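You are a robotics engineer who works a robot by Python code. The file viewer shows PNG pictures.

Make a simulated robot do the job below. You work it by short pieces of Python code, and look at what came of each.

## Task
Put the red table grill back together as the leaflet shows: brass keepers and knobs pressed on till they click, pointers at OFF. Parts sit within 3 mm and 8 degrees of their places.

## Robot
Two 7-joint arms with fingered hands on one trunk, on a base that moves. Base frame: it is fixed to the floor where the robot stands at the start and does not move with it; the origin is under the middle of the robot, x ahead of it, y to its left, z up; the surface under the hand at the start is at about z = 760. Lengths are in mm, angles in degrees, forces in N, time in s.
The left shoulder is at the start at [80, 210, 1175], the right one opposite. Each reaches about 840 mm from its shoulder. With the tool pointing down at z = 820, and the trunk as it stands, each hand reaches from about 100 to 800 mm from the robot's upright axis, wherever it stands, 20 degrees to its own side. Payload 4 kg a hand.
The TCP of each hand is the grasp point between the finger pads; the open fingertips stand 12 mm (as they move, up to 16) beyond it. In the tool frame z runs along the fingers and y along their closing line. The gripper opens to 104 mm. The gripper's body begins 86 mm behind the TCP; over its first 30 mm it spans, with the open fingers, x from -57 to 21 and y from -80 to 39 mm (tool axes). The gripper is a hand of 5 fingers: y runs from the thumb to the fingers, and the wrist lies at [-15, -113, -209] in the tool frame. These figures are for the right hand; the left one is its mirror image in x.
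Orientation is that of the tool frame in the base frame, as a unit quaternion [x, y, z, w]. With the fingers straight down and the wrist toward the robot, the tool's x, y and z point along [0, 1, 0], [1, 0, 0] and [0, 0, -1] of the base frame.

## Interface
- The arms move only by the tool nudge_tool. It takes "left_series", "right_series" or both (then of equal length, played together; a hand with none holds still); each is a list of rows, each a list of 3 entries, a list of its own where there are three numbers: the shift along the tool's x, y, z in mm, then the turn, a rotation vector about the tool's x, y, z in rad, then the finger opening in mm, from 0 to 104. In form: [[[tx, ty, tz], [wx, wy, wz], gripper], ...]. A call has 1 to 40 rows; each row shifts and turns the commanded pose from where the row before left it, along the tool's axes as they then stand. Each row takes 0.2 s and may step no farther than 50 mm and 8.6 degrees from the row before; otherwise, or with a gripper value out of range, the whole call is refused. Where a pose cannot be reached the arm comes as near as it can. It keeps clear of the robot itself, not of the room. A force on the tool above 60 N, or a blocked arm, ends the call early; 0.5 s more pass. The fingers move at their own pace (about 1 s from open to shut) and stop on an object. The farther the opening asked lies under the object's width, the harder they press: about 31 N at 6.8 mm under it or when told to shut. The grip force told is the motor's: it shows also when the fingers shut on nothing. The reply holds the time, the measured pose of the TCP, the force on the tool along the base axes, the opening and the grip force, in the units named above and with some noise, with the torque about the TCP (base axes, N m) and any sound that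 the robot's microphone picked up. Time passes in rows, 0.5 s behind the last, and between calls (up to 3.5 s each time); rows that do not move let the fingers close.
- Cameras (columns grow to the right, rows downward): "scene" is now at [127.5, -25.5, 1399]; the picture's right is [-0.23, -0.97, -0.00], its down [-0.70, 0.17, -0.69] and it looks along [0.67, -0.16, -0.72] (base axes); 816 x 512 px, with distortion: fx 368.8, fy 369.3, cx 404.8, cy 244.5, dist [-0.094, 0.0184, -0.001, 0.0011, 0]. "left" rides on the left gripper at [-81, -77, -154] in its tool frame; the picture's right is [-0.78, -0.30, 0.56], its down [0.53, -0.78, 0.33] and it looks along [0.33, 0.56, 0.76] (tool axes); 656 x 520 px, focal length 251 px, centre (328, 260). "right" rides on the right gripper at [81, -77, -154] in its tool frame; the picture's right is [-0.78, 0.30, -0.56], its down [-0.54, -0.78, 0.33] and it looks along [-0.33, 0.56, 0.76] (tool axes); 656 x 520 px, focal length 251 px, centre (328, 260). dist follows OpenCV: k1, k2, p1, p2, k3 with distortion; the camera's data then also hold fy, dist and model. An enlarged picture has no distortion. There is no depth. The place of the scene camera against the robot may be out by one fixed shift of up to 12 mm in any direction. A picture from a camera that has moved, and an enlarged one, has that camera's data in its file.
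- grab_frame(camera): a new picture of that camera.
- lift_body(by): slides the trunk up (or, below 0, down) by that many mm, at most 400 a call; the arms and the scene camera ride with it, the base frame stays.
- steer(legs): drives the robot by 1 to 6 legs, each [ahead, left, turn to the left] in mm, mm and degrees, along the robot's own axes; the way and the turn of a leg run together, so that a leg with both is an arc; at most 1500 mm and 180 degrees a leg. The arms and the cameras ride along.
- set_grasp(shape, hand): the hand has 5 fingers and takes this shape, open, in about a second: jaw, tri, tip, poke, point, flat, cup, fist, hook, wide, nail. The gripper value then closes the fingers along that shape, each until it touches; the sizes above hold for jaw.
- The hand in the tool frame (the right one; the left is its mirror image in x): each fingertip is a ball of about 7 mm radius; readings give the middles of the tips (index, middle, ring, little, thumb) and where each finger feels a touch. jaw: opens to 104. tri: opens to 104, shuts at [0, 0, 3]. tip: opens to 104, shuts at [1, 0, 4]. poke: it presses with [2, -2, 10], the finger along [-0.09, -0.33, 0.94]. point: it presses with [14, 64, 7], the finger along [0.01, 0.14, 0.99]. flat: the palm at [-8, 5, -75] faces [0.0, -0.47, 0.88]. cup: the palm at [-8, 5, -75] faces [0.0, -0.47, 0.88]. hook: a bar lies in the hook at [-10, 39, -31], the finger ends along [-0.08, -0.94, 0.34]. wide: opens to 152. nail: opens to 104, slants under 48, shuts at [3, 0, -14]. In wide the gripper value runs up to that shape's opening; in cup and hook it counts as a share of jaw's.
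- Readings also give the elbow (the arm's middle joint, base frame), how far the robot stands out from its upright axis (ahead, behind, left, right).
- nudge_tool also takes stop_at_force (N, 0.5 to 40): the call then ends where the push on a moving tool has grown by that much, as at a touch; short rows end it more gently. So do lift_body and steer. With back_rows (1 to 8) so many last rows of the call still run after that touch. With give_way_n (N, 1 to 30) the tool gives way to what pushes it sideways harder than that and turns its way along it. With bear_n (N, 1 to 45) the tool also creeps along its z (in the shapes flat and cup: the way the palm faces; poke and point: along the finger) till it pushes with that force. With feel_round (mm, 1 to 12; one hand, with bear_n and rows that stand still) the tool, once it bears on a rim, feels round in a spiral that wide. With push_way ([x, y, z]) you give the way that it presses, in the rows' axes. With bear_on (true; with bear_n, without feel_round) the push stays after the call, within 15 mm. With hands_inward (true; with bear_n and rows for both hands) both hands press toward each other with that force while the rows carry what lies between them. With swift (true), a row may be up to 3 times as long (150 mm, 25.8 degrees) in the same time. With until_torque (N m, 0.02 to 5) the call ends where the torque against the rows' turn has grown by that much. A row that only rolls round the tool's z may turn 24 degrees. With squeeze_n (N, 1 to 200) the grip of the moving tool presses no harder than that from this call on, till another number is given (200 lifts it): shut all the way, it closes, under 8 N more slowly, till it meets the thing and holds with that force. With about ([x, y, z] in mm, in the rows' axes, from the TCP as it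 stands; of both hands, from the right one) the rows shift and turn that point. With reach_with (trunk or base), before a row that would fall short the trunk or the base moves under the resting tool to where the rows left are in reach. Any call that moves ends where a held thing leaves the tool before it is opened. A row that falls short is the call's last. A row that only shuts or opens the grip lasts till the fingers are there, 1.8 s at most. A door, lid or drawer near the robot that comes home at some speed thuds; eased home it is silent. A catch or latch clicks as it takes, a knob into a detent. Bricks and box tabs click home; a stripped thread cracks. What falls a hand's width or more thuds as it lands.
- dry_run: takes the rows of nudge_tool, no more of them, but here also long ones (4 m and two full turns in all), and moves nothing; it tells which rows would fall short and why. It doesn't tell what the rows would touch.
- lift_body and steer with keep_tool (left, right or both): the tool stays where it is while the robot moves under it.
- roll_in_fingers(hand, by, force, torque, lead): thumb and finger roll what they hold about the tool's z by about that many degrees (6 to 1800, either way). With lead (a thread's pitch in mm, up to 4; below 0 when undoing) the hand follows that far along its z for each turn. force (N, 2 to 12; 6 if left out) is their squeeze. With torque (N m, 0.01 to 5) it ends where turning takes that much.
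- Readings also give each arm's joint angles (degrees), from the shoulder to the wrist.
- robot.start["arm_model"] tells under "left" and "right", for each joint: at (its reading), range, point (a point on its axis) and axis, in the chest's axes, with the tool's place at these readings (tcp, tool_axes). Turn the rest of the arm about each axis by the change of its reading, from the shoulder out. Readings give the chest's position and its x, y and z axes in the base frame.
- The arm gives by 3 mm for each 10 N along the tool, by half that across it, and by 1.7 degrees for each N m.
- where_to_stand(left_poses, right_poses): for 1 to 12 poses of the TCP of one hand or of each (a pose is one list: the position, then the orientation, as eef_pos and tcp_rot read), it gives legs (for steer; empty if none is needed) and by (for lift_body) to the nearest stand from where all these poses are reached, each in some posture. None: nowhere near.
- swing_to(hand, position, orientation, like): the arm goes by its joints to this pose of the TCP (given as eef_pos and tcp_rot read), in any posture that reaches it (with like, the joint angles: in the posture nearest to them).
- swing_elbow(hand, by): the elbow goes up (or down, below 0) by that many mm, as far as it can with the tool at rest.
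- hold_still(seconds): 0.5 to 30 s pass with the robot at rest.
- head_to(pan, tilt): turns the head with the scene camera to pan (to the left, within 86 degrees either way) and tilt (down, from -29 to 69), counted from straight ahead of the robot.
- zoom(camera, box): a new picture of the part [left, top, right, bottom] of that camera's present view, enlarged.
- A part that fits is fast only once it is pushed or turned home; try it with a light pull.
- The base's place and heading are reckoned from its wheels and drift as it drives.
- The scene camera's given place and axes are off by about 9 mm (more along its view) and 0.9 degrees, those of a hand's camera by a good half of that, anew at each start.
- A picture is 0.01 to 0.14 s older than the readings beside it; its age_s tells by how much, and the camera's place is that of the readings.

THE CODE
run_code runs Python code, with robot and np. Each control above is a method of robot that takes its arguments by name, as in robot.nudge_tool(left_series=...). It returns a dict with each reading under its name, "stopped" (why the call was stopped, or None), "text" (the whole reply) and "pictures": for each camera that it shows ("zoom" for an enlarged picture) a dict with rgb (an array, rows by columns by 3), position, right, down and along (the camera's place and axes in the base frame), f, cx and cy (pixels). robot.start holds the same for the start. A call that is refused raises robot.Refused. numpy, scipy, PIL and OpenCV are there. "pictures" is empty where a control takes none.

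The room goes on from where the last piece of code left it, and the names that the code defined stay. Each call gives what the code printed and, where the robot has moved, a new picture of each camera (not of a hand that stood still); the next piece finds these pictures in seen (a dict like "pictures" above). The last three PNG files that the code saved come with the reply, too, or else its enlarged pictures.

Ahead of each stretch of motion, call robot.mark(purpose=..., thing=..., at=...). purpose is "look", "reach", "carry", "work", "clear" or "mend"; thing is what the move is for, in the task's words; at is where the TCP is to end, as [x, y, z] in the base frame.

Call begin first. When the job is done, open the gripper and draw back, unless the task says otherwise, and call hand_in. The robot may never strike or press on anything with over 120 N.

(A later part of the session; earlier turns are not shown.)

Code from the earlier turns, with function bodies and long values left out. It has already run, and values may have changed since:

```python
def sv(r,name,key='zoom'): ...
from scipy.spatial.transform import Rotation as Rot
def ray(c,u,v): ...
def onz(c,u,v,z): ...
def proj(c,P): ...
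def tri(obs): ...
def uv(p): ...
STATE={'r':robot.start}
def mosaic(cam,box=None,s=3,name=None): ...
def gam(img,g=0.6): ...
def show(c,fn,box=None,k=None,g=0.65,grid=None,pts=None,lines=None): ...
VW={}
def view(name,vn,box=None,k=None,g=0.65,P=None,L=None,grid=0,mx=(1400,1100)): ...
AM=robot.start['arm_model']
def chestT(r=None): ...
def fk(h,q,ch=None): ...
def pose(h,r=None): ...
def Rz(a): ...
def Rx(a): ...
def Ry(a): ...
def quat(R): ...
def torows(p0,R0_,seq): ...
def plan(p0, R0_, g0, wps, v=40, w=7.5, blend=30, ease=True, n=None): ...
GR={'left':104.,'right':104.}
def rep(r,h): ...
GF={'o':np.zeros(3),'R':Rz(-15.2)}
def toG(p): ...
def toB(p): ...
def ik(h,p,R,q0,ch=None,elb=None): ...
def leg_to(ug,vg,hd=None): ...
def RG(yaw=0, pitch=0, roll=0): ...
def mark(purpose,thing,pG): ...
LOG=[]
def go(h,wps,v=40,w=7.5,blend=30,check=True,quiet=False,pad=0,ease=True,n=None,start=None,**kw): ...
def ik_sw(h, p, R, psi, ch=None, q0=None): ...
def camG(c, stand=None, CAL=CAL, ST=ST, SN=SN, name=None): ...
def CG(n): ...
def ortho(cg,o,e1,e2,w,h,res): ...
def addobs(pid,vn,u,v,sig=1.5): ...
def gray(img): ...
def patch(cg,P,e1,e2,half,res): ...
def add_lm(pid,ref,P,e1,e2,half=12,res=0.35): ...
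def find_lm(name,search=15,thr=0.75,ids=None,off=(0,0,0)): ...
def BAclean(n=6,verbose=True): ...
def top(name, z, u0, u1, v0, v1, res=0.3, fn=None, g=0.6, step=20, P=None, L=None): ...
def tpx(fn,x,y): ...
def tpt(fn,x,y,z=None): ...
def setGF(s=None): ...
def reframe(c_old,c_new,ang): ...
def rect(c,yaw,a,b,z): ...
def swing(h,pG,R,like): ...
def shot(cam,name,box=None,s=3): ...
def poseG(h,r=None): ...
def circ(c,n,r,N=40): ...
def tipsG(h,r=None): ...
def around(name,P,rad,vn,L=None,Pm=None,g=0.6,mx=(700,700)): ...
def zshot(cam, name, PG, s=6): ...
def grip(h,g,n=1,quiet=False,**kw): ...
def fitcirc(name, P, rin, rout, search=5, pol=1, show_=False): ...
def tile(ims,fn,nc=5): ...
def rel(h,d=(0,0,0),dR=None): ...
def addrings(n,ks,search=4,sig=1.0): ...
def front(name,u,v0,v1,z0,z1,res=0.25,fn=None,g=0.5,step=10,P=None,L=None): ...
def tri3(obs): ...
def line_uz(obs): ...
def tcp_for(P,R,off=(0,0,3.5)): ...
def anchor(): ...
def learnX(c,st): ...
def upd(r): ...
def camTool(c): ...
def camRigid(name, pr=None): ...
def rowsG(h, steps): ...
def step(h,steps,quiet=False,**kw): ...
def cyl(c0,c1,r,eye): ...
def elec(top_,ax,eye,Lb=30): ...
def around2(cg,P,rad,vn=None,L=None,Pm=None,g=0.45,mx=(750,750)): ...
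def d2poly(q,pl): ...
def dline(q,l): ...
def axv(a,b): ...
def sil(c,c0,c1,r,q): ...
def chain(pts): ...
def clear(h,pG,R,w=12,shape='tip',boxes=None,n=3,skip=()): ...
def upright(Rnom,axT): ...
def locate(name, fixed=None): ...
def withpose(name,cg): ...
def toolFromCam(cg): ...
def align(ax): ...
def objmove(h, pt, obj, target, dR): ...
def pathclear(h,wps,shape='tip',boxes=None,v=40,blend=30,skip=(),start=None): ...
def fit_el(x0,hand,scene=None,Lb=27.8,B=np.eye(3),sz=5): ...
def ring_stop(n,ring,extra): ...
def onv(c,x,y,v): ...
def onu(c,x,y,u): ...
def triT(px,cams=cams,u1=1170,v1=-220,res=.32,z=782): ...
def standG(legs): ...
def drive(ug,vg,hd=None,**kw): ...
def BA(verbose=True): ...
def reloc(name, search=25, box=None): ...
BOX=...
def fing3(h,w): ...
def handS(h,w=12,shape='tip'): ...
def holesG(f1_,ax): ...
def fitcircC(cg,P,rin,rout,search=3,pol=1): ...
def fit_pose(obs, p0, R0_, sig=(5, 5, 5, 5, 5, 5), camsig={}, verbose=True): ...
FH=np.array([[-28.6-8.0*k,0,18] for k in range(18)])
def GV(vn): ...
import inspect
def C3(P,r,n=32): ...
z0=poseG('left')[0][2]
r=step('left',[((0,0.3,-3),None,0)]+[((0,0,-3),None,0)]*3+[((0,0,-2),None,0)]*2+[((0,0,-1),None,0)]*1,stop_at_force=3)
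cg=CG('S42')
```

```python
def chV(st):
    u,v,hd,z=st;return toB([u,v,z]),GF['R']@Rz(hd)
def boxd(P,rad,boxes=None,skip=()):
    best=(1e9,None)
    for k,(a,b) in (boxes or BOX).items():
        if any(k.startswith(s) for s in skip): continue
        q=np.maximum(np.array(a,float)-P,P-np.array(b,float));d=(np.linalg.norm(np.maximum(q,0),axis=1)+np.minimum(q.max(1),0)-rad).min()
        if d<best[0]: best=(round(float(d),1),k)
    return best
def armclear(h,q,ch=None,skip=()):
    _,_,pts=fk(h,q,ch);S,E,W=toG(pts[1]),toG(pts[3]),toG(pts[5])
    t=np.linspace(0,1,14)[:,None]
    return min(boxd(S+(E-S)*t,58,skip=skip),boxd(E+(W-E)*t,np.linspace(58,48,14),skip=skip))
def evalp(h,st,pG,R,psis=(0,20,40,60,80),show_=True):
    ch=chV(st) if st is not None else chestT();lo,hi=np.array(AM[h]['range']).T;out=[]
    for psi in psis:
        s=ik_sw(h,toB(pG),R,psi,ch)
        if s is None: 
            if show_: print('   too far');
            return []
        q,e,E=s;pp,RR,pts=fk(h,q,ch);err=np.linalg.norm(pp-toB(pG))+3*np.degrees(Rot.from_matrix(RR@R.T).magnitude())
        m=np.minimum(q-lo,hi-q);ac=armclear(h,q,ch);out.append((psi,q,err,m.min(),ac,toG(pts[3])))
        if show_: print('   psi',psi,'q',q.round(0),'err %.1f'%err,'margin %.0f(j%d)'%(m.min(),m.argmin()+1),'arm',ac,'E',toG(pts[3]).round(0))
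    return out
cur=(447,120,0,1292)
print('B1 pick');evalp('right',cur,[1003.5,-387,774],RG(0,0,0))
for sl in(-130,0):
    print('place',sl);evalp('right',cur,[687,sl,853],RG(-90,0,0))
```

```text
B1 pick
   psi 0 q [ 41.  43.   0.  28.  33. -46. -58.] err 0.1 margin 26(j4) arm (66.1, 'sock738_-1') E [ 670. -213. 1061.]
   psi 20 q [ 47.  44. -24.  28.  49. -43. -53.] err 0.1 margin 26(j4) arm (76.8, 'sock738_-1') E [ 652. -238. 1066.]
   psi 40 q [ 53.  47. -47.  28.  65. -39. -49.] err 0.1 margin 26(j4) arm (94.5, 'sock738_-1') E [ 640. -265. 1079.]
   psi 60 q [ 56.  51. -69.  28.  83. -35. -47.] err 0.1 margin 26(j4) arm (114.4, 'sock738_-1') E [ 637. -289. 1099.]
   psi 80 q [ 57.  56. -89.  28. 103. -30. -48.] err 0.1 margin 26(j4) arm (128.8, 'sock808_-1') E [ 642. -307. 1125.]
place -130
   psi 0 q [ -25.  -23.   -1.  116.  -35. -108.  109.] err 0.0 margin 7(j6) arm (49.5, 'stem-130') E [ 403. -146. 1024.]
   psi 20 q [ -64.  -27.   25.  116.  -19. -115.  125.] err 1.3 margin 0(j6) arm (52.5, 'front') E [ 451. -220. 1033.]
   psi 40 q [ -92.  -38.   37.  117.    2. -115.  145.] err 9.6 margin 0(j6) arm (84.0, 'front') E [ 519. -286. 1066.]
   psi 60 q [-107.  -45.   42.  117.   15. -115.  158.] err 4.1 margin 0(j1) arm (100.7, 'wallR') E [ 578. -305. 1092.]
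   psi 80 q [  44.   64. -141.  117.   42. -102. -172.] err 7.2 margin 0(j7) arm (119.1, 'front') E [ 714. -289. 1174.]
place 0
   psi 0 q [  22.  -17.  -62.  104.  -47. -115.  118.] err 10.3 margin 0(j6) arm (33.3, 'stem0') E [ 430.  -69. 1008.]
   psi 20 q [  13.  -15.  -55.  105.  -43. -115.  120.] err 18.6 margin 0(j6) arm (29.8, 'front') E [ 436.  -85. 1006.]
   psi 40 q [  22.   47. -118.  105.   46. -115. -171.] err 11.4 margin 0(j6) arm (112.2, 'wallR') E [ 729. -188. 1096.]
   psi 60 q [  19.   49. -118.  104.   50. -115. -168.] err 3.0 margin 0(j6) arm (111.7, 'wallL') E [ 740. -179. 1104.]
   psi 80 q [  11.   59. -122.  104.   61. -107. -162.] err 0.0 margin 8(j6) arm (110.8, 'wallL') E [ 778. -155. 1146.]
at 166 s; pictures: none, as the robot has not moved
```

```python
for roll,pitch,vg in[(20,0,-180),(20,-10,-180),(30,0,-156),(30,-10,-156),(25,-10,-170),(25,-15,-170),(35,-10,-150)]:
    R=RG(0,pitch,roll);p=tcp_for([1104.5,vg,772],R)
    print(roll,pitch,vg,'pick',clear('right',p,R,40,'tri',n=2))
    Rp=RG(-90,pitch,roll)
    for sl in(0,-130):
        pp=tcp_for([803.2-(-40-vg),sl,852.5],Rp);print('     place',sl,clear('right',pp,Rp,34,'tri',n=2))
R=RG(0,-10,28);p=tcp_for([1104.5,-160,772],R)
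for st in[(448,-100,0,1270),(448,-200,0,1270),(448,-200,20,1290),(448,-100,15,1290),(448,0,0,1230)]:
    print(st);evalp('right',st,p,R,(0,30,60))
```

```text
20 0 -180 pick [(-18.5, 'leaf22', [93.0, -97.0, -181.0]), (-14.0, 'leaf21', [93.0, -97.0, -181.0])]
     place 0 [(7.2, 'front', [-40.0, -5.0, -100.0]), (7.4, 'tray', [-11.0, 24.0, 4.0])]
     place -130 [(7.2, 'front', [-40.0, -5.0, -100.0]), (11.9, 'tray', [-0.0, -24.0, 3.0])]
20 -10 -180 pick [(-5.9, 'leaf23', [-15.0, -113.0, -209.0]), (-5.0, 'leaf24', [-15.0, -113.0, -209.0])]
     place 0 [(3.3, 'tray', [-11.0, 24.0, 4.0]), (7.1, 'front', [-40.0, -1.0, -97.0])]
     place -130 [(7.1, 'front', [-40.0, -1.0, -97.0]), (10.3, 'wallR', [5.0, 24.0, -85.0])]
30 0 -156 pick [(-19.2, 'leaf22', [93.0, -97.0, -181.0]), (-14.0, 'leaf21', [93.0, -97.0, -181.0])]
     place 0 [(5.7, 'tray', [-11.0, 24.0, 4.0]), (9.6, 'front', [-40.0, -30.0, -112.0])]
     place -130 [(9.6, 'front', [-40.0, -30.0, -112.0]), (11.9, 'tray', [-0.0, -24.0, 3.0])]
30 -10 -156 pick [(-5.4, 'table', [-11.0, 27.0, 4.0]), (4.4, 'leaf22', [-15.0, -113.0, -209.0])]
     place 0 [(1.6, 'tray', [-11.0, 24.0, 4.0]), (10.7, 'front', [-40.0, -30.0, -112.0])]
     place -130 [(10.6, 'wallR', [5.0, 24.0, -85.0]), (10.7, 'front', [-40.0, -30.0, -112.0])]
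25 -10 -170 pick [(-4.6, 'table', [-11.0, 27.0, 4.0]), (1.6, 'leaf22', [-15.0, -113.0, -209.0])]
     place 0 [(2.5, 'tray', [-11.0, 24.0, 4.0]), (7.4, 'front', [-40.0, -15.0, -105.0])]
     place -130 [(7.4, 'front', [-40.0, -15.0, -105.0]), (10.3, 'wallR', [5.0, 24.0, -85.0])]
25 -15 -170 pick [(-6.8, 'table', [-11.0, 27.0, 4.0]), (7.1, 'leaf24', [-15.0, -113.0, -209.0])]
     place 0 [(0.5, 'tray', [-11.0, 24.0, 4.0]), (7.3, 'front', [-40.0, -15.0, -105.0])]
     place -130 [(3.5, 'wallR', [5.0, 24.0, -85.0]), (7.3, 'front', [-40.0, -15.0, -105.0])]
35 -10 -150 pick [(-6.2, 'table', [-11.0, 27.0, 4.0]), (7.1, 'leaf24', [93.0, -97.0, -181.0])]
     place 0 [(0.8, 'tray', [-11.0, 24.0, 4.0]), (8.3, 'front', [-40.0, -30.0, -112.0])]
     place -130 [(8.3, 'front', [-40.0, -30.0, -112.0]), (11.3, 'wallR', [5.0, 24.0, -85.0])]
(448, -100, 0, 1270)
   psi 0 q [ -4.  49.   0.  20.  31. -42.  -3.] err 0.1 margin 18(j4) arm (2.0, 'leaf21') E [ 737. -293. 1058.]
   psi 30 q [  3.  50. -34.  20.  56. -38.   3.] err 0.1 margin 18(j4) arm (4.7, 'leaf21') E [ 745. -329. 1066.]
   psi 60 q [  7.  54. -66.  20.  83. -33.   6.] err 0.1 margin 18(j4) arm (5.6, 'leaf22') E [ 761. -355. 1089.]
(448, -200, 0, 1270)
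   psi 0 q [-15.  57.   0.   5.  28. -31.   6.] err 0.4 margin 3(j4) arm (5.7, 'leaf22') E [ 760. -345. 1093.]
   psi 30 q [-14.  58. -31.   5.  57. -30.   8.] err 0.4 margin 3(j4) arm (5.7, 'leaf22') E [ 766. -359. 1096.]
   psi 60 q [-13.  59. -61.   5.  86. -29.   9.] err 0.4 margin 3(j4) arm (5.7, 'leaf22') E [ 775. -369. 1106.]
(448, -200, 20, 1290)
   psi 0 q [  7.  33.   0.  42.  23. -43.  12.] err 0.1 margin 40(j4) arm (5.3, 'leaf21') E [ 736. -337. 1029.]
   psi 30 q [ 25.  37. -42.  42.  40. -38.  26.] err 0.1 margin 40(j4) arm (5.6, 'leaf22') E [ 759. -396. 1042.]
   psi 60 q [ 33.  46. -76.  42.  58. -30.  38.] err 0.1 margin 40(j4) arm (5.6, 'leaf22') E [ 796. -435. 1080.]
(448, -100, 15, 1290)
   psi 0 q [ 14.  34.   0.  40.  30. -48.  -3.] err 0.1 margin 38(j4) arm (0.8, 'leaf21') E [ 730. -278. 1032.]
   psi 30 q [ 30.  38. -41.  40.  50. -41.   8.] err 0.1 margin 38(j4) arm (5.4, 'leaf21') E [ 741. -338. 1045.]
   psi 60 q [ 38.  47. -75.  40.  72. -32.  17.] err 0.1 margin 38(j4) arm (5.6, 'leaf22') E [ 767. -382. 1081.]
(448, 0, 0, 1230)
   psi 0 q [  7.  47.   0.  32.  32. -55.  -9.] err 0.1 margin 30(j4) arm (-5.8, 'leaf20') E [ 729. -234. 1011.]
   psi 30 q [ 18.  49. -36.  32.  56. -50.  -2.] err 0.1 margin 30(j4) arm (1.3, 'leaf21') E [ 729. -285. 1023.]
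   psi 60 q [ 24.  56. -69.  32.  82. -42.   2.] err 0.1 margin 30(j4) arm (4.3, 'leaf21') E [ 741. -324. 1055.]
at 166 s; pictures: none, as the robot has not moved
```

```python
for st,sl in[((447,120,0,1380),0),((447,120,0,1420),0),((447,120,0,1350),-130),((447,-60,0,1400),-130),((447,0,0,1380),-130)]:
    print(st,sl);evalp('right',st,[687,sl,853],RG(-90,0,0),(0,20,40));print('  above');evalp('right',st,[687,sl,960],RG(-90,0,0),(0,20,40))
for roll,pitch,vg in[(20,-10,-236),(25,-10,-236),(15,-10,-236),(25,-5,-236),(30,0,-236)]:
    R=RG(0,pitch,roll);p=tcp_for([1104.5,vg,774],R)
    print(roll,pitch,vg,'pick',clear('right',p,R,40,'tri',n=3))
```

```text
(447, 120, 0, 1380) 0
   psi 0 q [ -52.   -6.   -2.   88.  -22. -112.  141.] err 0.0 margin 3(j6) arm (89.4, 'stem-130') E [ 495. -129. 1084.]
   psi 20 q [-107.  -10.   45.   88.  -11. -114.  149.] err 2.5 margin 0(j1) arm (93.1, 'stem-130') E [ 531. -154. 1087.]
   psi 40 q [  19.   39. -123.   89.   38. -106. -172.] err 11.1 margin 0(j7) arm (109.9, 'wallL') E [ 706. -169. 1155.]
  above
   psi 0 q [  24.   48. -118.  108.   47. -115. -170.] err 24.9 margin 0(j6) arm (204.4, 'wallR') E [ 729. -197. 1189.]
   psi 20 q [  23.  -18.  -63.  108.  -50. -115.  115.] err 18.6 margin 0(j6) arm (123.0, 'front') E [ 423.  -63. 1099.]
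   psi 40 q [  20.   51. -118.  107.   52. -115. -167.] err 12.3 margin 0(j6) arm (209.8, 'wallL') E [ 745. -185. 1201.]
(447, 120, 0, 1420) 0
   psi 0 q [ -52.   -5.   -2.   79.  -22. -105.  144.] err 0.0 margin 10(j6) arm (110.7, 'wallL') E [ 498. -124. 1123.]
   psi 20 q [-107.   -8.   45.   80.  -12. -106.  151.] err 2.6 margin 0(j1) arm (112.7, 'wallL') E [ 528. -147. 1126.]
   psi 40 q [  16.   37. -124.   80.   38.  -99. -172.] err 12.1 margin 0(j7) arm (110.4, 'wallL') E [ 704. -156. 1189.]
  above
   psi 0 q [  11.  -13.  -55.  101.  -40. -115.  124.] err 8.6 margin 0(j6) arm (149.8, 'front') E [ 444.  -89. 1131.]
   psi 20 q [  -7.  -11.  -40.  102.  -35. -115.  128.] err 18.4 margin 0(j6) arm (143.5, 'stem-130') E [ 455. -110. 1129.]
   psi 40 q [  22.   43. -119.  101.   42. -115. -172.] err 7.5 margin 0(j6) arm (208.6, 'wallL') E [ 715. -185. 1209.]
(447, 120, 0, 1350) -130
   psi 0 q [-25. -23.  -0. 105. -33. -99. 115.] err 0.0 margin 16(j6) arm (87.2, 'stem-130') E [ 402. -147. 1083.]
   psi 20 q [ -63.  -26.   22.  105.  -18. -106.  130.] err 0.0 margin 9(j6) arm (89.4, 'stem-130') E [ 451. -218. 1090.]
   psi 40 q [ -91.  -34.   34.  105.   -1. -108.  146.] err 0.0 margin 7(j6) arm (109.9, 'front') E [ 517. -270. 1112.]
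  above
   psi 0 q [ -20.  -21.   -4.  125.  -39. -115.  101.] err 1.7 margin 0(j6) arm (108.4, 'front') E [ 408. -132. 1077.]
   psi 20 q [ -39.  -24.   10.  126.  -31. -115.  108.] err 14.0 margin 0(j6) arm (113.2, 'front') E [ 414. -173. 1085.]
   psi 40 q [-105.  -52.   45.  126.   21. -115.  158.] err 25.6 margin 0(j6) arm (193.8, 'wallR') E [ 577. -328. 1177.]
(447, -60, 0, 1400) -130
   psi 0 q [ -63.    2.    3.   77.  -19. -111.  148.] err 0.0 margin 4(j6) arm (105.0, 'front') E [ 521. -274. 1100.]
   psi 20 q [  12.   13.  -87.   77.    2. -113.  161.] err 0.0 margin 2(j6) arm (109.5, 'wallR') E [ 585. -301. 1108.]
   psi 40 q [  10.   23.  -99.   76.   19. -111.  172.] err 1.1 margin 0(j7) arm (119.0, 'wallR') E [ 642. -309. 1127.]
  above
   psi 0 q [  45.  -21.  -86.   97.  -52. -115.  120.] err 11.2 margin 0(j6) arm (141.8, 'front') E [ 434. -205. 1121.]
   psi 20 q [   8.   46. -109.   97.   50. -115. -168.] err 16.1 margin 0(j6) arm (203.5, 'wallR') E [ 740. -317. 1197.]
   psi 40 q [   6.   48. -109.   97.   53. -115. -167.] err 9.7 margin 0(j6) arm (207.9, 'wallR') E [ 747. -312. 1204.]
(447, 0, 0, 1380) -130
   psi 0 q [ -51.   -7.   -1.   89.  -23. -111.  140.] err 0.0 margin 4(j6) arm (94.2, 'stem-130') E [ 489. -254. 1086.]
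   psi 20 q [-107.  -12.   44.   90.   -9. -113.  150.] err 1.7 margin 0(j1) arm (100.0, 'wallR') E [ 534. -285. 1090.]
   psi 40 q [  22.   40. -125.   90.   37. -105. -172.] err 11.7 margin 0(j7) arm (117.2, 'front') E [ 705. -298. 1157.]
  above
   psi 0 q [  24.  -19.  -62.  109.  -51. -115.  113.] err 11.2 margin 0(j6) arm (126.3, 'front') E [ 419. -180. 1101.]
   psi 20 q [  17.  -18.  -56.  109.  -48. -115.  115.] err 18.8 margin 0(j6) arm (122.5, 'front') E [ 423. -194. 1098.]
   psi 40 q [  23.   51. -119.  109.   50. -115. -169.] err 12.7 margin 0(j6) arm (206.5, 'wallR') E [ 740. -317. 1201.]
20 -10 -236 pick [(-1.7, 'table', [-11.0, 27.0, 4.0]), (5.6, 'leaf25', [93.0, -97.0, -181.0]), (6.5, 'leaf24', [93.0, -97.0, -181.0])]
25 -10 -236 pick [(-2.6, 'table', [-11.0, 27.0, 4.0]), (5.6, 'leaf25', [93.0, -97.0, -181.0]), (6.9, 'leaf24', [93.0, -97.0, -181.0])]
15 -10 -236 pick [(-0.8, 'table', [-11.0, 27.0, 4.0]), (6.8, 'leaf24', [93.0, -97.0, -181.0]), (7.1, 'leaf25', [93.0, -97.0, -181.0])]
25 -5 -236 pick [(-6.2, 'leaf23', [93.0, -97.0, -181.0]), (-6.2, 'leaf24', [93.0, -97.0, -181.0]), (-0.7, 'leaf22', [93.0, -97.0, -181.0])]
30 0 -236 pick [(1.2, 'table', [-11.0, 27.0, 4.0]), (1.8, 'leaf22', [93.0, -97.0, -181.0]), (3.0, 'leaf21', [93.0, -97.0, -181.0])]
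at 166 s; pictures: none, as the robot has not moved
```

```python
for st in[(448,-230,0,1290),(448,-200,-10,1300)]:
    print('== stand',st)
    print('B1 pick');evalp('left',st,[1003.5,-380,774],RG(0,0,0),(0,30,60))
    for sl in(-130,0):
        print('place',sl);evalp('left',st,[689,sl,853],RG(-90,0,0),(0,30,60));print(' above');evalp('left',st,[689,sl,960],RG(-90,0,0),(0,30,60))
    R=RG(0,-10,28);p=tcp_for([1104.5,-238,773],R);print('B3 end',clear('right',p,R,40,'tip'));evalp('right',st,p,R,(0,30,60))
print(clear('left',[1003.5,-380,774],RG(0,0,0),40,'tri'))
```

```text
== stand (448, -230, 0, 1290)
B1 pick
   psi 0 q [-44.  51.  -0.  15. -37. -44.  66.] err 0.1 margin 13(j4) arm (64.3, 'sock808_-1') E [ 686. -170. 1086.]
   psi 30 q [-39.  52. -33.  15. -11. -45.  71.] err 0.1 margin 13(j4) arm (63.7, 'sock808_-1') E [ 709. -151. 1093.]
   psi 60 q [-36.  55. -64.  15.  15. -45.  76.] err 0.1 margin 13(j4) arm (69.3, 'sock808_-1') E [ 732. -144. 1111.]
place -130
   psi 0 q [ -0. -20.   0. 115.  37. -95. -87.] err 0.0 margin 20(j6) arm (38.8, 'stem0') E [ 407.  -18. 1013.]
   psi 30 q [-60. -29.  39. 115.  52. -77. -69.] err 0.0 margin 32(j4) arm (56.5, 'front') E [ 434.  114. 1035.]
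   psi 60 q [-90. -47.  47. 115.  62. -55. -54.] err 0.0 margin 17(j1) arm (101.0, 'stem130') E [ 510.  211. 1095.]
 above
   psi 0 q [  -1.   -9.    1.  130.   41. -115.  -70.] err 0.0 margin 0(j6) arm (15.9, 'front') E [458. -18. 997.]
   psi 30 q [-78. -28.  63. 130.  59. -94. -52.] err 0.0 margin 17(j4) arm (39.8, 'stem130') E [ 478.  123. 1028.]
   psi 60 q [-96. -52.  65. 130.  70. -69. -40.] err 0.1 margin 11(j1) arm (130.8, 'front') E [ 535.  226. 1113.]
place 0
   psi 0 q [  15.  -11.   18.  109.   38. -115. -112.] err 3.2 margin 0(j6) arm (19.4, 'front') E [453. -44. 999.]
   psi 30 q [ 107.   46. -117.  105.   76.  -80.  -83.] err 25.1 margin 0(j1) arm (90.1, 'stem130') E [ 445.  188. 1086.]
   psi 60 q [ 107.   54. -124.  108.   82.  -69.  -84.] err 7.9 margin 0(j1) arm (110.5, 'wallL') E [ 437.  215. 1121.]
 above
   psi 0 q [ 107.   27.  -90.  120.   70. -115.  -74.] err 22.2 margin 0(j1) arm (37.8, 'front') E [ 468.  105. 1021.]
   psi 30 q [ 107.   28.  -90.  120.   72. -115.  -74.] err 20.4 margin 0(j1) arm (42.1, 'front') E [ 465.  112. 1025.]
   psi 60 q [ 107.   55. -105.  122.   88.  -86.  -72.] err 7.4 margin 0(j1) arm (144.6, 'front') E [ 434.  216. 1123.]
B3 end [(1.2, 'table', [0.0, 27.0, 4.0]), (11.2, 'leaf25', [93.0, -97.0, -181.0]), (12.1, 'leaf24', [93.0, -97.0, -181.0])]
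   psi 0 q [-10.  56.   0.   3.  35. -30.  -5.] err 0.4 margin 1(j4) arm (80.9, 'leaf22') E [ 761. -397. 1108.]
   psi 30 q [ -9.  57. -30.   3.  64. -30.  -4.] err 0.4 margin 1(j4) arm (80.9, 'leaf22') E [ 765. -410. 1111.]
   psi 60 q [ -9.  57. -61.   3.  94. -29.  -3.] err 0.4 margin 1(j4) arm (80.9, 'leaf22') E [ 772. -418. 1119.]
== stand (448, -200, -10, 1300)
B1 pick
   psi 0 q [-38.  46.  -0.  22. -37. -47.  68.] err 0.1 margin 20(j4) arm (57.7, 'sock808_-1') E [ 698. -154. 1078.]
   psi 30 q [-30.  48. -35.  22. -12. -50.  75.] err 0.1 margin 20(j4) arm (58.0, 'sock808_-1') E [ 730. -133. 1086.]
   psi 60 q [-26.  52. -67.  22.  13. -50.  82.] err 0.1 margin 20(j4) arm (67.1, 'sock808_-1') E [ 761. -125. 1110.]
place -130
   psi 0 q [  5. -28.   0. 117.  37. -87. -86.] err 0.0 margin 28(j6) arm (58.4, 'stem0') E [ 405.   10. 1043.]
   psi 30 q [-44. -34.  27. 117.  49. -69. -67.] err 0.0 margin 30(j4) arm (71.7, 'stem130') E [ 447.  140. 1062.]
   psi 60 q [-77. -49.  37. 117.  55. -49. -49.] err 0.0 margin 17(j2) arm (116.7, 'front') E [ 539.  230. 1112.]
 above
   psi 0 q [   5.  -20.    1.  135.   39. -107.  -71.] err 0.0 margin 8(j6) arm (46.8, 'front') E [ 442.    6. 1024.]
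   psi 30 q [-56. -32.  44. 135.  53. -87. -51.] err 0.0 margin 12(j4) arm (63.0, 'stem130') E [ 479.  146. 1053.]
   psi 60 q [-83. -53.  53. 135.  61. -64. -36.] err 0.1 margin 12(j4) arm (149.6, 'front') E [ 559.  244. 1130.]
place 0
   psi 0 q [  45.  -19.    3.  112.   32. -115. -120.] err 1.2 margin 0(j6) arm (38.1, 'front') E [ 469.  -72. 1022.]
   psi 30 q [ -12.  -28.   41.  112.   54.  -99. -102.] err 0.0 margin 16(j6) arm (64.9, 'front') E [ 413.   42. 1043.]
   psi 60 q [-42. -46.  48. 112.  71. -77. -91.] err 0.0 margin 20(j2) arm (95.4, 'stem130') E [ 410.  163. 1101.]
 above
   psi 0 q [ 107.   30.  -91.  122.   71. -115.  -64.] err 72.3 margin 0(j1) arm (44.1, 'stem130') E [ 524.  140. 1039.]
   psi 30 q [ 107.   31.  -91.  122.   72. -115.  -64.] err 71.4 margin 0(j1) arm (48.6, 'stem130') E [ 523.  147. 1043.]
   psi 60 q [ 107.   76. -121.  126.   94.  -61.  -67.] err 28.8 margin 0(j1) arm (214.0, 'wallL') E [ 509.  285. 1236.]
B3 end [(1.2, 'table', [0.0, 27.0, 4.0]), (11.2, 'leaf25', [93.0, -97.0, -181.0]), (12.1, 'leaf24', [93.0, -97.0, -181.0])]
   too far
[(3.0, 'table', [0.0, -27.0, 3.0]), (98.8, 'leaf14', [40.0, -30.0, -112.0]), (98.9, 'leaf13', [40.0, -30.0, -112.0])]
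at 166 s; pictures: none, as the robot has not moved
```

```python
c=zshot('scene','S43',np.array([[940,-230,760],[1130,-640,790],[940,-640,760],[1130,-230,790]]),6)
cg=CG('S43')
top(cg,771,930,1140,-520,-220,res=0.25,fn='a',g=0.5,L=[np.array([[1003,-271,771],[1004,-491,771]])])
for z in(1380,1410):
  for pit in(-10,-14):
    st=(447,120,0,z);print(st,pit);evalp('right',st,[689,0,853],RG(-90,pit,0),(0,20));print('  above');evalp('right',st,[689,0,955],RG(-90,pit,0),(0,20))
print('pick');evalp('right',cur,[1003.5,-385,776],RG(0,-10,0),(0,30))
print('park');evalp('left',cur,[760,460,1080],RG(-30,10,0),(0,30))
```

```text
(447, 120, 0, 1380) -10
   psi 0 q [ -47.  -11.   -1.   95.  -18. -104.  136.] err 0.0 margin 11(j6) arm (96.5, 'stem-130') E [ 471. -146. 1091.]
   psi 20 q [-104.  -17.   42.   95.   -1. -106.  151.] err 0.0 margin 3(j1) arm (108.4, 'stem-130') E [ 538. -192. 1099.]
  above
   psi 0 q [  34.   43. -121.  114.   37. -115. -172.] err 21.9 margin 0(j7) arm (186.0, 'wallR') E [ 693. -220. 1169.]
   psi 20 q [ -44.  -14.   -2.  115.  -21. -115.  129.] err 26.1 margin 0(j6) arm (108.8, 'stem-130') E [ 460. -152. 1094.]
(447, 120, 0, 1380) -14
   psi 0 q [ -44.  -14.   -1.   98.  -16. -100.  134.] err 0.0 margin 15(j6) arm (100.5, 'stem-130') E [ 460. -151. 1094.]
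   psi 20 q [ -96.  -19.   37.   98.   -0. -103.  149.] err 0.0 margin 11(j1) arm (110.6, 'stem-130') E [ 526. -201. 1102.]
  above
   psi 0 q [  37.   42. -122.  116.   34. -115. -172.] err 29.1 margin 0(j7) arm (182.0, 'wallR') E [ 682. -226. 1165.]
   psi 20 q [-107.  -26.   47.  117.    9. -115.  153.] err 21.6 margin 0(j6) arm (135.4, 'front') E [ 553. -230. 1117.]
(447, 120, 0, 1410) -10
   psi 0 q [-47. -11.  -1.  89. -18. -98. 138.] err 0.0 margin 17(j6) arm (119.3, 'front') E [ 473. -144. 1120.]
   psi 20 q [-104.  -16.   41.   89.   -1. -101.  152.] err 0.0 margin 3(j1) arm (128.0, 'front') E [ 537. -188. 1127.]
  above
   psi 0 q [ -32.  -11.  -13.  109.  -23. -115.  128.] err 3.8 margin 0(j6) arm (132.4, 'stem-130') E [ 462. -134. 1120.]
   psi 20 q [-104.  -21.   43.  110.    1. -115.  150.] err 16.8 margin 0(j6) arm (151.5, 'front') E [ 542. -208. 1135.]
(447, 120, 0, 1410) -14
   psi 0 q [-44. -13.  -1.  92. -16. -95. 136.] err 0.0 margin 20(j6) arm (122.7, 'front') E [ 462. -150. 1123.]
   psi 20 q [-96. -18.  36.  92.  -1. -97. 150.] err 0.0 margin 11(j1) arm (130.6, 'front') E [ 525. -197. 1131.]
  above
   psi 0 q [ -44.  -12.   -1.  111.  -18. -114.  130.] err 0.0 margin 1(j6) arm (133.9, 'stem-130') E [ 465. -147. 1122.]
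   psi 20 q [-101.  -20.   43.  111.    2. -115.  148.] err 4.1 margin 0(j6) arm (150.3, 'front') E [ 533. -206. 1134.]
pick
   psi 0 q [ 38.  52.   0.  17.  22. -49. -49.] err 0.1 margin 15(j4) arm (94.0, 'sock808_-1') E [ 701. -224. 1091.]
   psi 30 q [ 43.  53. -33.  17.  48. -46. -44.] err 0.2 margin 15(j4) arm (106.8, 'sock738_-1') E [ 685. -252. 1099.]
park
   psi 0 q [  88.   24.  -30.  125.   71. -115.  -39.] err 4.5 margin 0(j6) arm (179.3, 'rack') E [ 518.  438. 1010.]
   psi 30 q [ 107.   34.  -53.  124.   80. -104.  -35.] err 2.1 margin 0(j1) arm (217.4, 'table') E [ 464.  477. 1035.]
at 166 s; pictures: a.png
```

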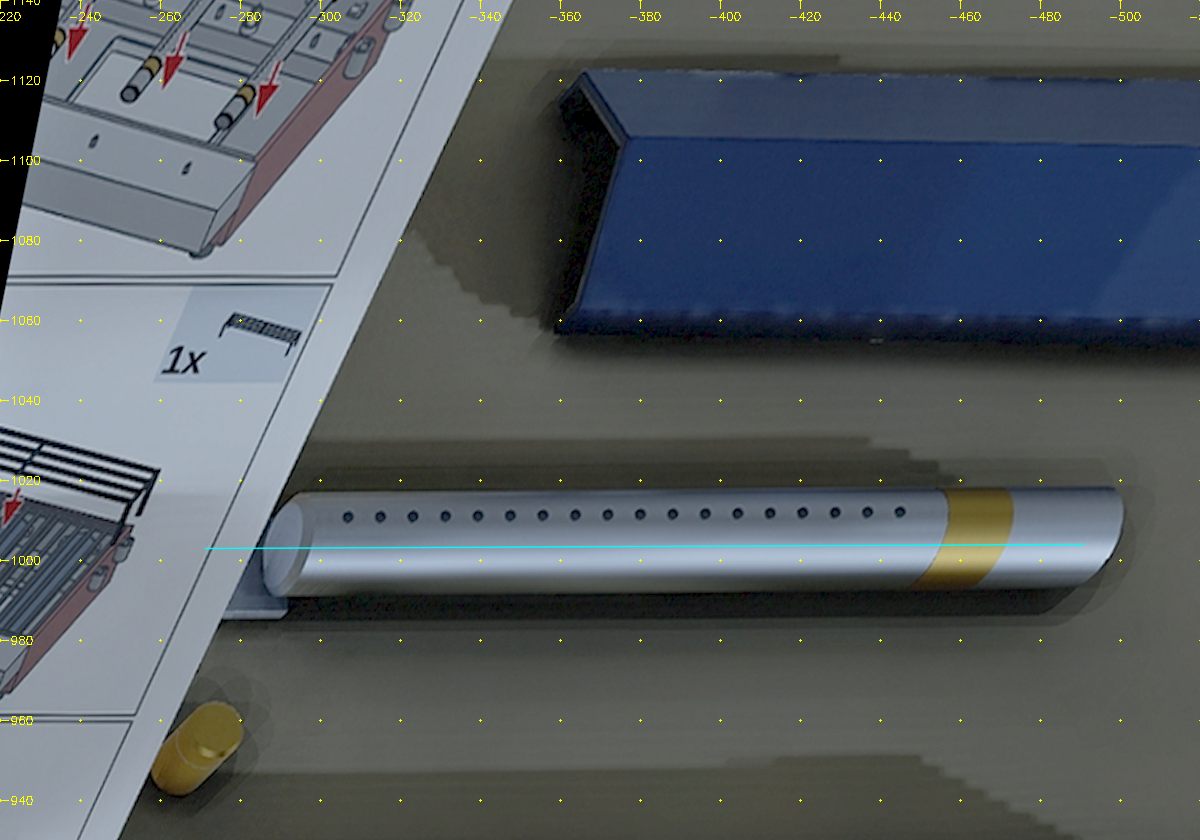

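```python
print(FH[:2],len(FH))
# flame holes of B1 from the top map
px=[(348,517),(381,517),(413,517),(445,516.5),(478,516),(510,515.5),(543,515),(575,515),(608,514.5),(640,514),(673,513.5),(705,513.5),(738,513),(770,512.5),(803,512),(835,512),(867,511.5),(900,511)]
Ph=np.array([tpt('a',x,y,782) for x,y in px]);print(Ph[[0,8,-1]],np.diff(Ph[:,1]).mean())
def plan2(h,wps,v,w,blend,n=None,start=None):
    p,R=start or pose(h);W=[(toB(a[0]),a[1] if a[1] is not None else R,a[2] if len(a)>2 and a[2] is not None else GR[h]) for a in wps]
    return torows(p,R,plan(p,R,GR[h],W,v,w,blend,True,n))
def go2(L,Rr,v=40,w=7.5,blend=30,run=True,delay=(0,0),**kw):
    n=max(len(plan2('left',L,v,w,blend))+delay[0],len(plan2('right',Rr,v,w,blend))+delay[1])
    rl=[[[0,0,0],[0,0,0],GR['left']]]*delay[0]+plan2('left',L,v,w,blend,n-delay[0]);rr=[[[0,0,0],[0,0,0],GR['right']]]*delay[1]+plan2('right',Rr,v,w,blend,n-delay[1])
    d=robot.dry_run(left_series=rl,right_series=rr)
    if d['text'].count('every row is in reach')<1 or 'short' in d['text'] or not run:
        print(n,'DRY:',d['text'])
        if run: raise RuntimeError('not in reach')
        return
    r=upd(robot.nudge_tool(left_series=rl,right_series=rr,**kw));GR['left']=rl[-1][2];GR['right']=rr[-1][2];LOG.append(r['text']);rep(r,'left');rep(r,'right');return r
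for pk,Rk in[([800,440,1060],RG(-20,25,0)),([820,430,1050],RG(-30,20,0))]:
    evalp('left',cur,pk,Rk,(0,30))
print(poseG('right'))
```

```text
[[-28.6   0.   18. ]
 [-36.6   0.   18. ]] 18
[[1003.86 -300.46  782.  ]
 [1004.48 -364.47  782.  ]
 [1005.34 -436.36  782.  ]] -7.993802065973756
   psi 0 q [  64.    3.   -2.  127.   63. -102.  -50.] err 0.0 margin 13(j6) arm (85.1, 'front') E [524. 330. 991.]
   psi 30 q [-42. -28.  91. 127.  77. -77. -41.] err 0.0 margin 20(j4) arm (181.1, 'front') E [ 408.  409. 1025.]
   psi 0 q [  54.   11.   -1.  121.   60. -107.  -51.] err 0.0 margin 8(j6) arm (115.4, 'front') E [547. 363. 994.]
   psi 30 q [107.  24. -64. 120.  73. -90. -42.] err 6.4 margin 0(j1) arm (192.4, 'front') E [ 474.  437. 1015.]
(array([ 788.63, -340.14, 1161.6 ]), array([[ 0.,  1., -0.],
       [ 1., -0.,  0.],
       [ 0., -0., -1.]]))
at 166 s; pictures: none, as the robot has not moved
```

```python
pL,RL=rel('left')
parkL=[800,440,1060];RparkL=RG(-20,25,0)
B1c=np.array([1004.75,-387.9,772.5]);RB1=RG(0.6,-11,0)
pB1=tcp_for(B1c,RB1);hov=pB1+[0,0,45]
L=[(pL+[0,0,60],RL,34),(pL+[15,10,125],RG(-80,10,0),34),(parkL,RparkL,45)]
Rr=[([960,-395,930],RG(0.6,-8,0),55),(hov,RB1,44)]
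print(pathclear('left',L,'tri'),pathclear('right',Rr,'tri'))
GRs=dict(GR);GR['left']=34
go2(L,Rr,run=False);GR.update(GRs)
```

```text
((9.4, 'wallL', [0.0, -36.0, -75.0]), [690.0, 130.0, 857.0]) ((44.7, 'table', [0.0, 29.0, 4.0]), [1005.0, -388.0, 821.0])
14 DRY: every row is in reach
left fingertips at the last pose, as now bent (base frame): [[881.0, 116.0, 1061.0], [890.0, 130.0, 1061.0], [861.0, 169.0, 1117.0], [865.0, 181.0, 1120.0], [862.0, 139.0, 1049.0]]
right fingertips at the last pose, as now bent (base frame): [[929.0, -728.0, 809.0], [926.0, -745.0, 808.0], [923.0, -762.0, 812.0], [921.0, -777.0, 831.0], [816.0, -708.0, 832.0]]
at 166 s; pictures: scene
```

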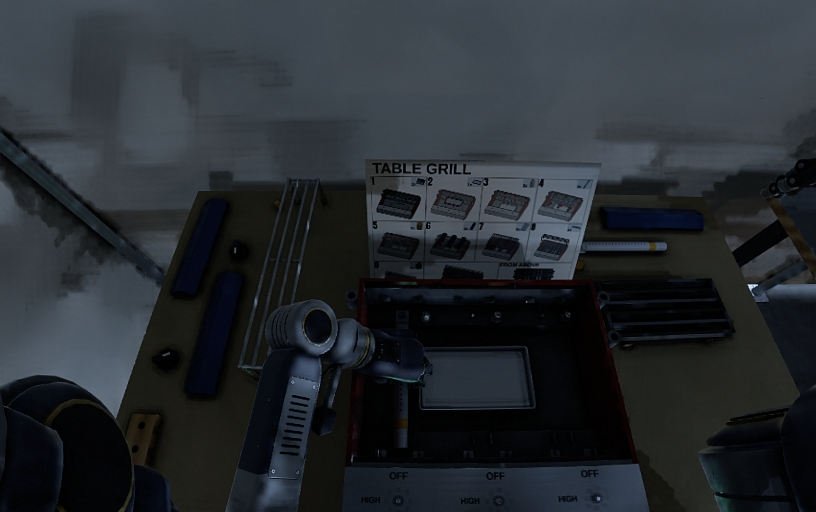

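```python
mark('clear','burner',parkL)
grip('left',34)
mark('reach','burner',pB1)
r=upd(robot.set_grasp(shape='tri',hand='right'));GR['right']=104
r=go2(L,Rr)
shot('right','R44',[150,80,600,440],3)
cg=CG('R44')
Lb=cyl([1003.7,-284,771],[1005.9,-492,771],11,cg['position'])
v=view(cg,'a',g=0.55,L=Lb,P=Ph)
c=zshot('scene','S44',np.array([[560,200,845],[830,-200,870],[560,-200,845],[830,200,870]]),4)
top(CG('S44'),851,560,840,60,200,res=0.25,fn='b',g=0.45)
```

```text
left t 167.3 stop: None | tcp [689.76 130.26 852.3 ] F [0.4, 0.5, 1.0] T [0.04, -0.03, 0.02] w 34.8 gf 0.0 elbow [ 406.69  279.14 1020.8 ] q [28.9, -22.9, -36.9, 111.8, 25.8, -89.0, -83.4]
   extra {'left_mean force': [0.0, 0.1, 0.13], 'right_mean force': [-0.06, -0.24, -0.15], "left joints allow a turn about the tool's z of": [240.0, 0.0]}
   tips [[-7.4, 24.4, 4.3], [8.4, 24.2, 4.4], [26.0, -6.9, -55.7], [35.9, -7.2, -63.6], [0.0, -26.2, 2.8]]
left t 172.1 stop: None | tcp [ 803.21  439.2  1058.4 ] F [-0.3, 0.0, 0.6] T [-0.01, -0.01, -0.04] w 44.4 gf 0.2 elbow [526.35 328.93 990.  ] q [68.4, 3.6, -5.4, 126.8, 64.3, -102.2, -50.7]
   extra {"left joints allow a turn about the tool's z of": [200.0, -60.0], "right joints allow a turn about the tool's z of": [90.0, -20.0]}
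right t 172.1 stop: None | tcp [1005.03 -388.24  823.4 ] F [0.4, 0.2, 0.0] T [0.01, 0.0, 0.02] w 41.9 gf 0.2 elbow [ 660.75 -275.99 1099.9 ] q [49.8, 52.8, -44.8, 32.2, 49.8, -55.3, -34.3]
   extra {"left joints allow a turn about the tool's z of": [200.0, -60.0], "right joints allow a turn about the tool's z of": [90.0, -20.0]}
at 172 s; pictures: scene, right, left, a.png, b.png
```

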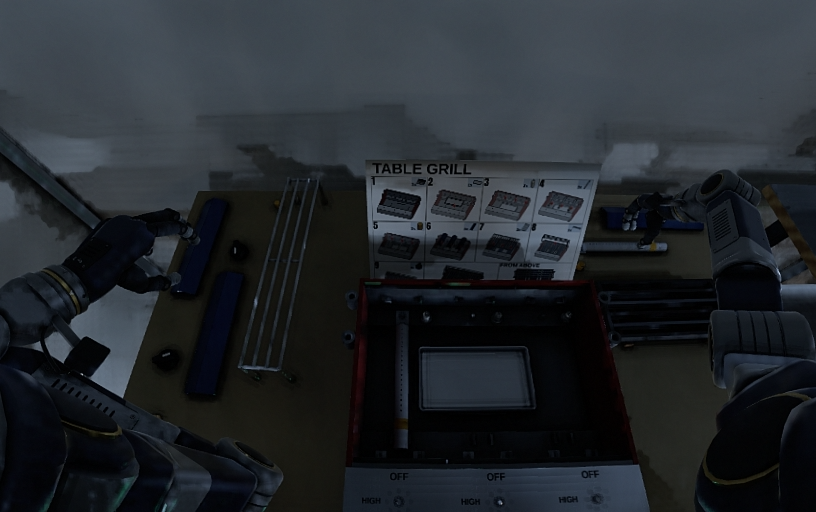

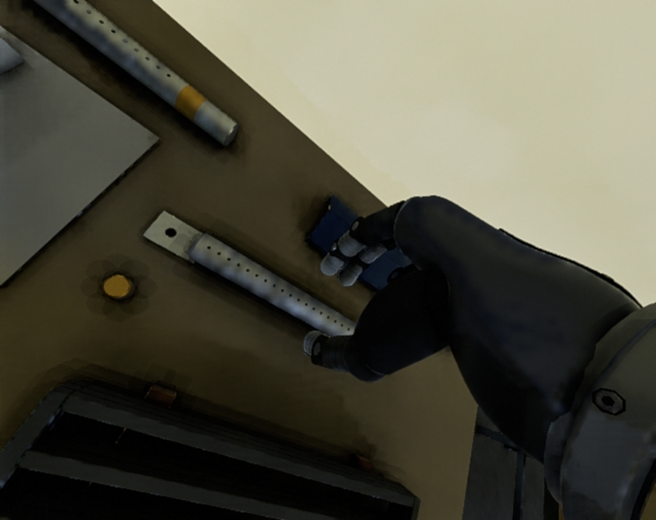

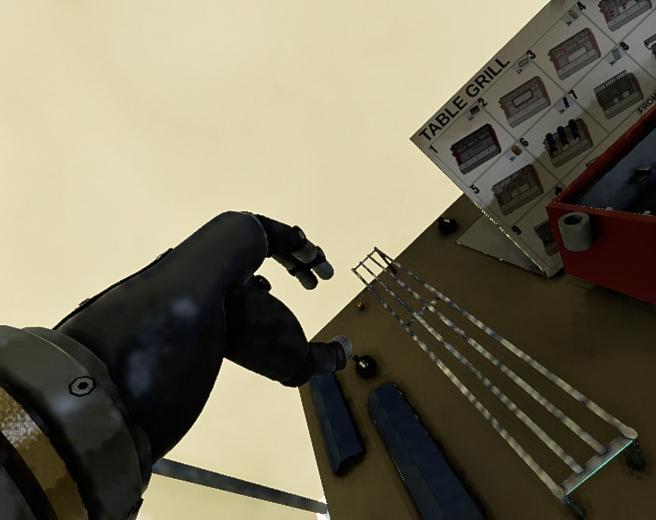

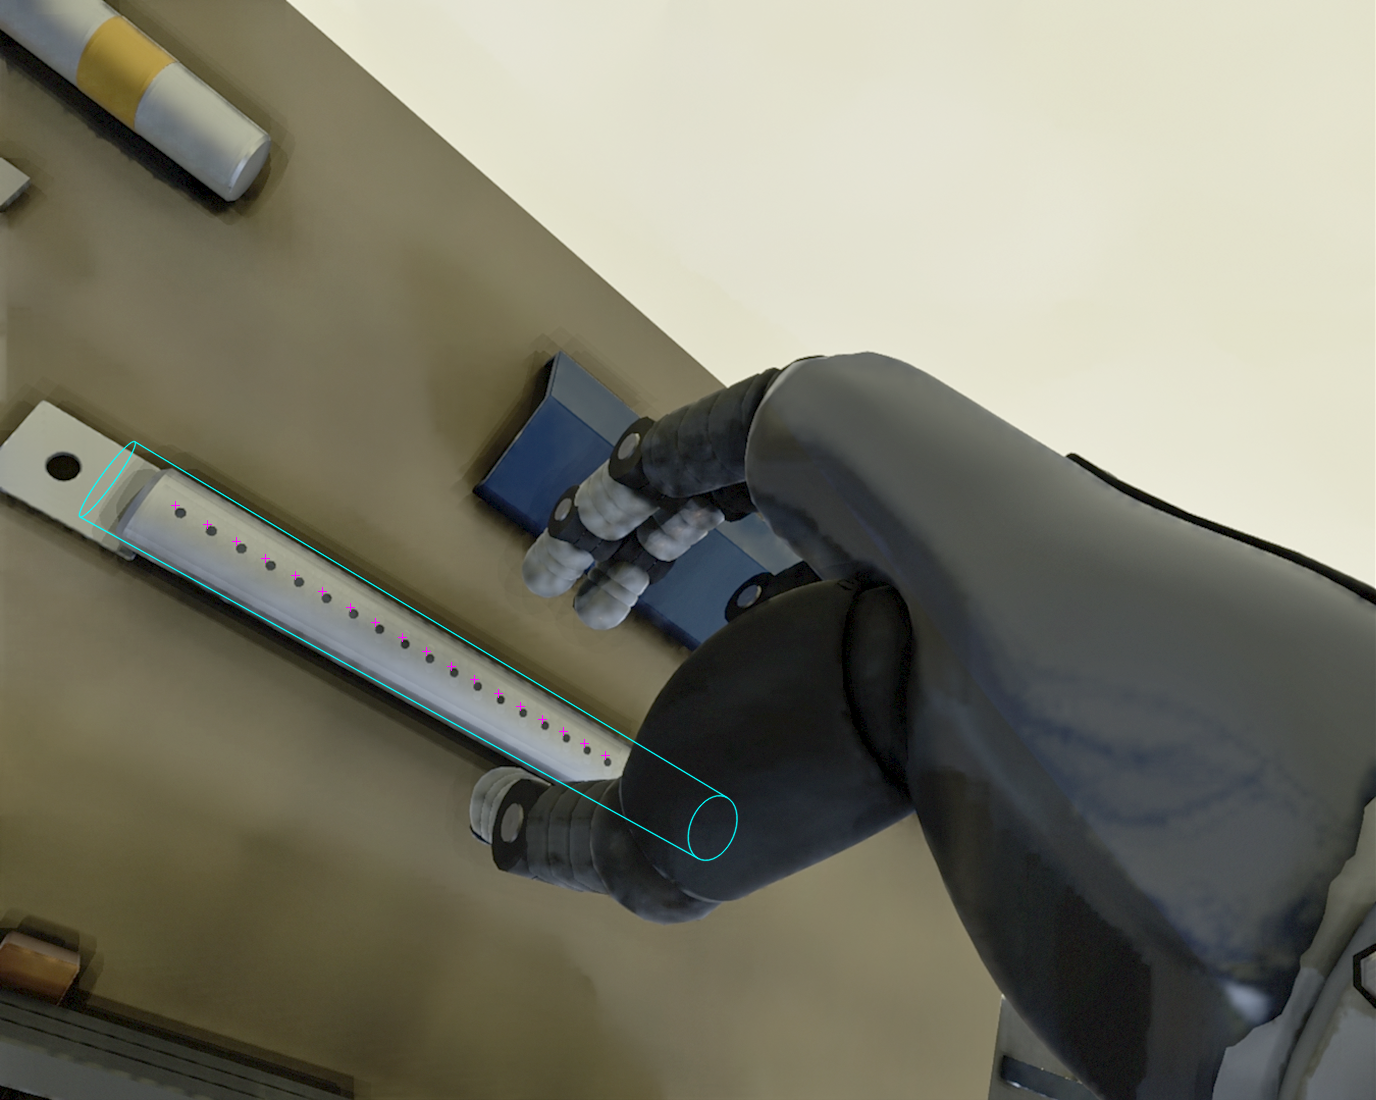

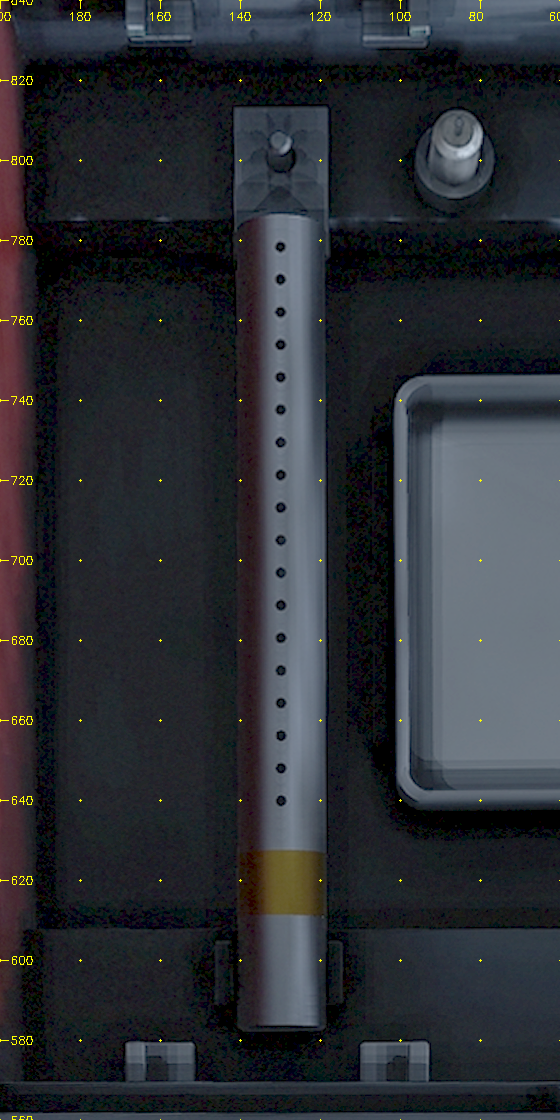

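```python
shot('right','R44w',[0,0,330,330],3)
cgw=CG('R44w')
top(cgw,782,1040,1150,-290,-100,res=0.2,fn='b',g=0.6)
cg=CG('R44');v=VW['a']
px=[(180,513),(211,530.5),(241,548),(270,565),(299,581.5),(326,598),(353,613.5),(379,629),(405,644),(430,658.5),(454,672.5),(477,686),(500,700),(523,713),(545,725),(566,738),(587,750),(607,762)]
Pr=np.array([onz(v,x,y,782) for x,y in px]);print(Pr[[0,8,-1]],np.diff(Pr[:,1]).mean(),(Pr-Ph).mean(0))
print([tri([(v,*px[i]),(CG('S43'),*proj(CG('S43'),Ph[i])[0])]) for i in(0,8,17)])
view(cgw,'c',g=0.6)
```

```text
[[1002.79 -302.36  782.  ]
 [1003.36 -366.2   782.  ]
 [1003.89 -437.9   782.  ]] -7.972825315324445 [-1.14 -1.71 -0.  ]
[(array([1004.03, -301.8 ,  780.29]), [0.9, 0.9]), (array([1004.33, -365.78,  781.06]), [1.0, 1.0]), (array([1003.29, -434.9 ,  785.19]), [0.9, 0.9])]
at 172 s; pictures: b.png, c.png
```

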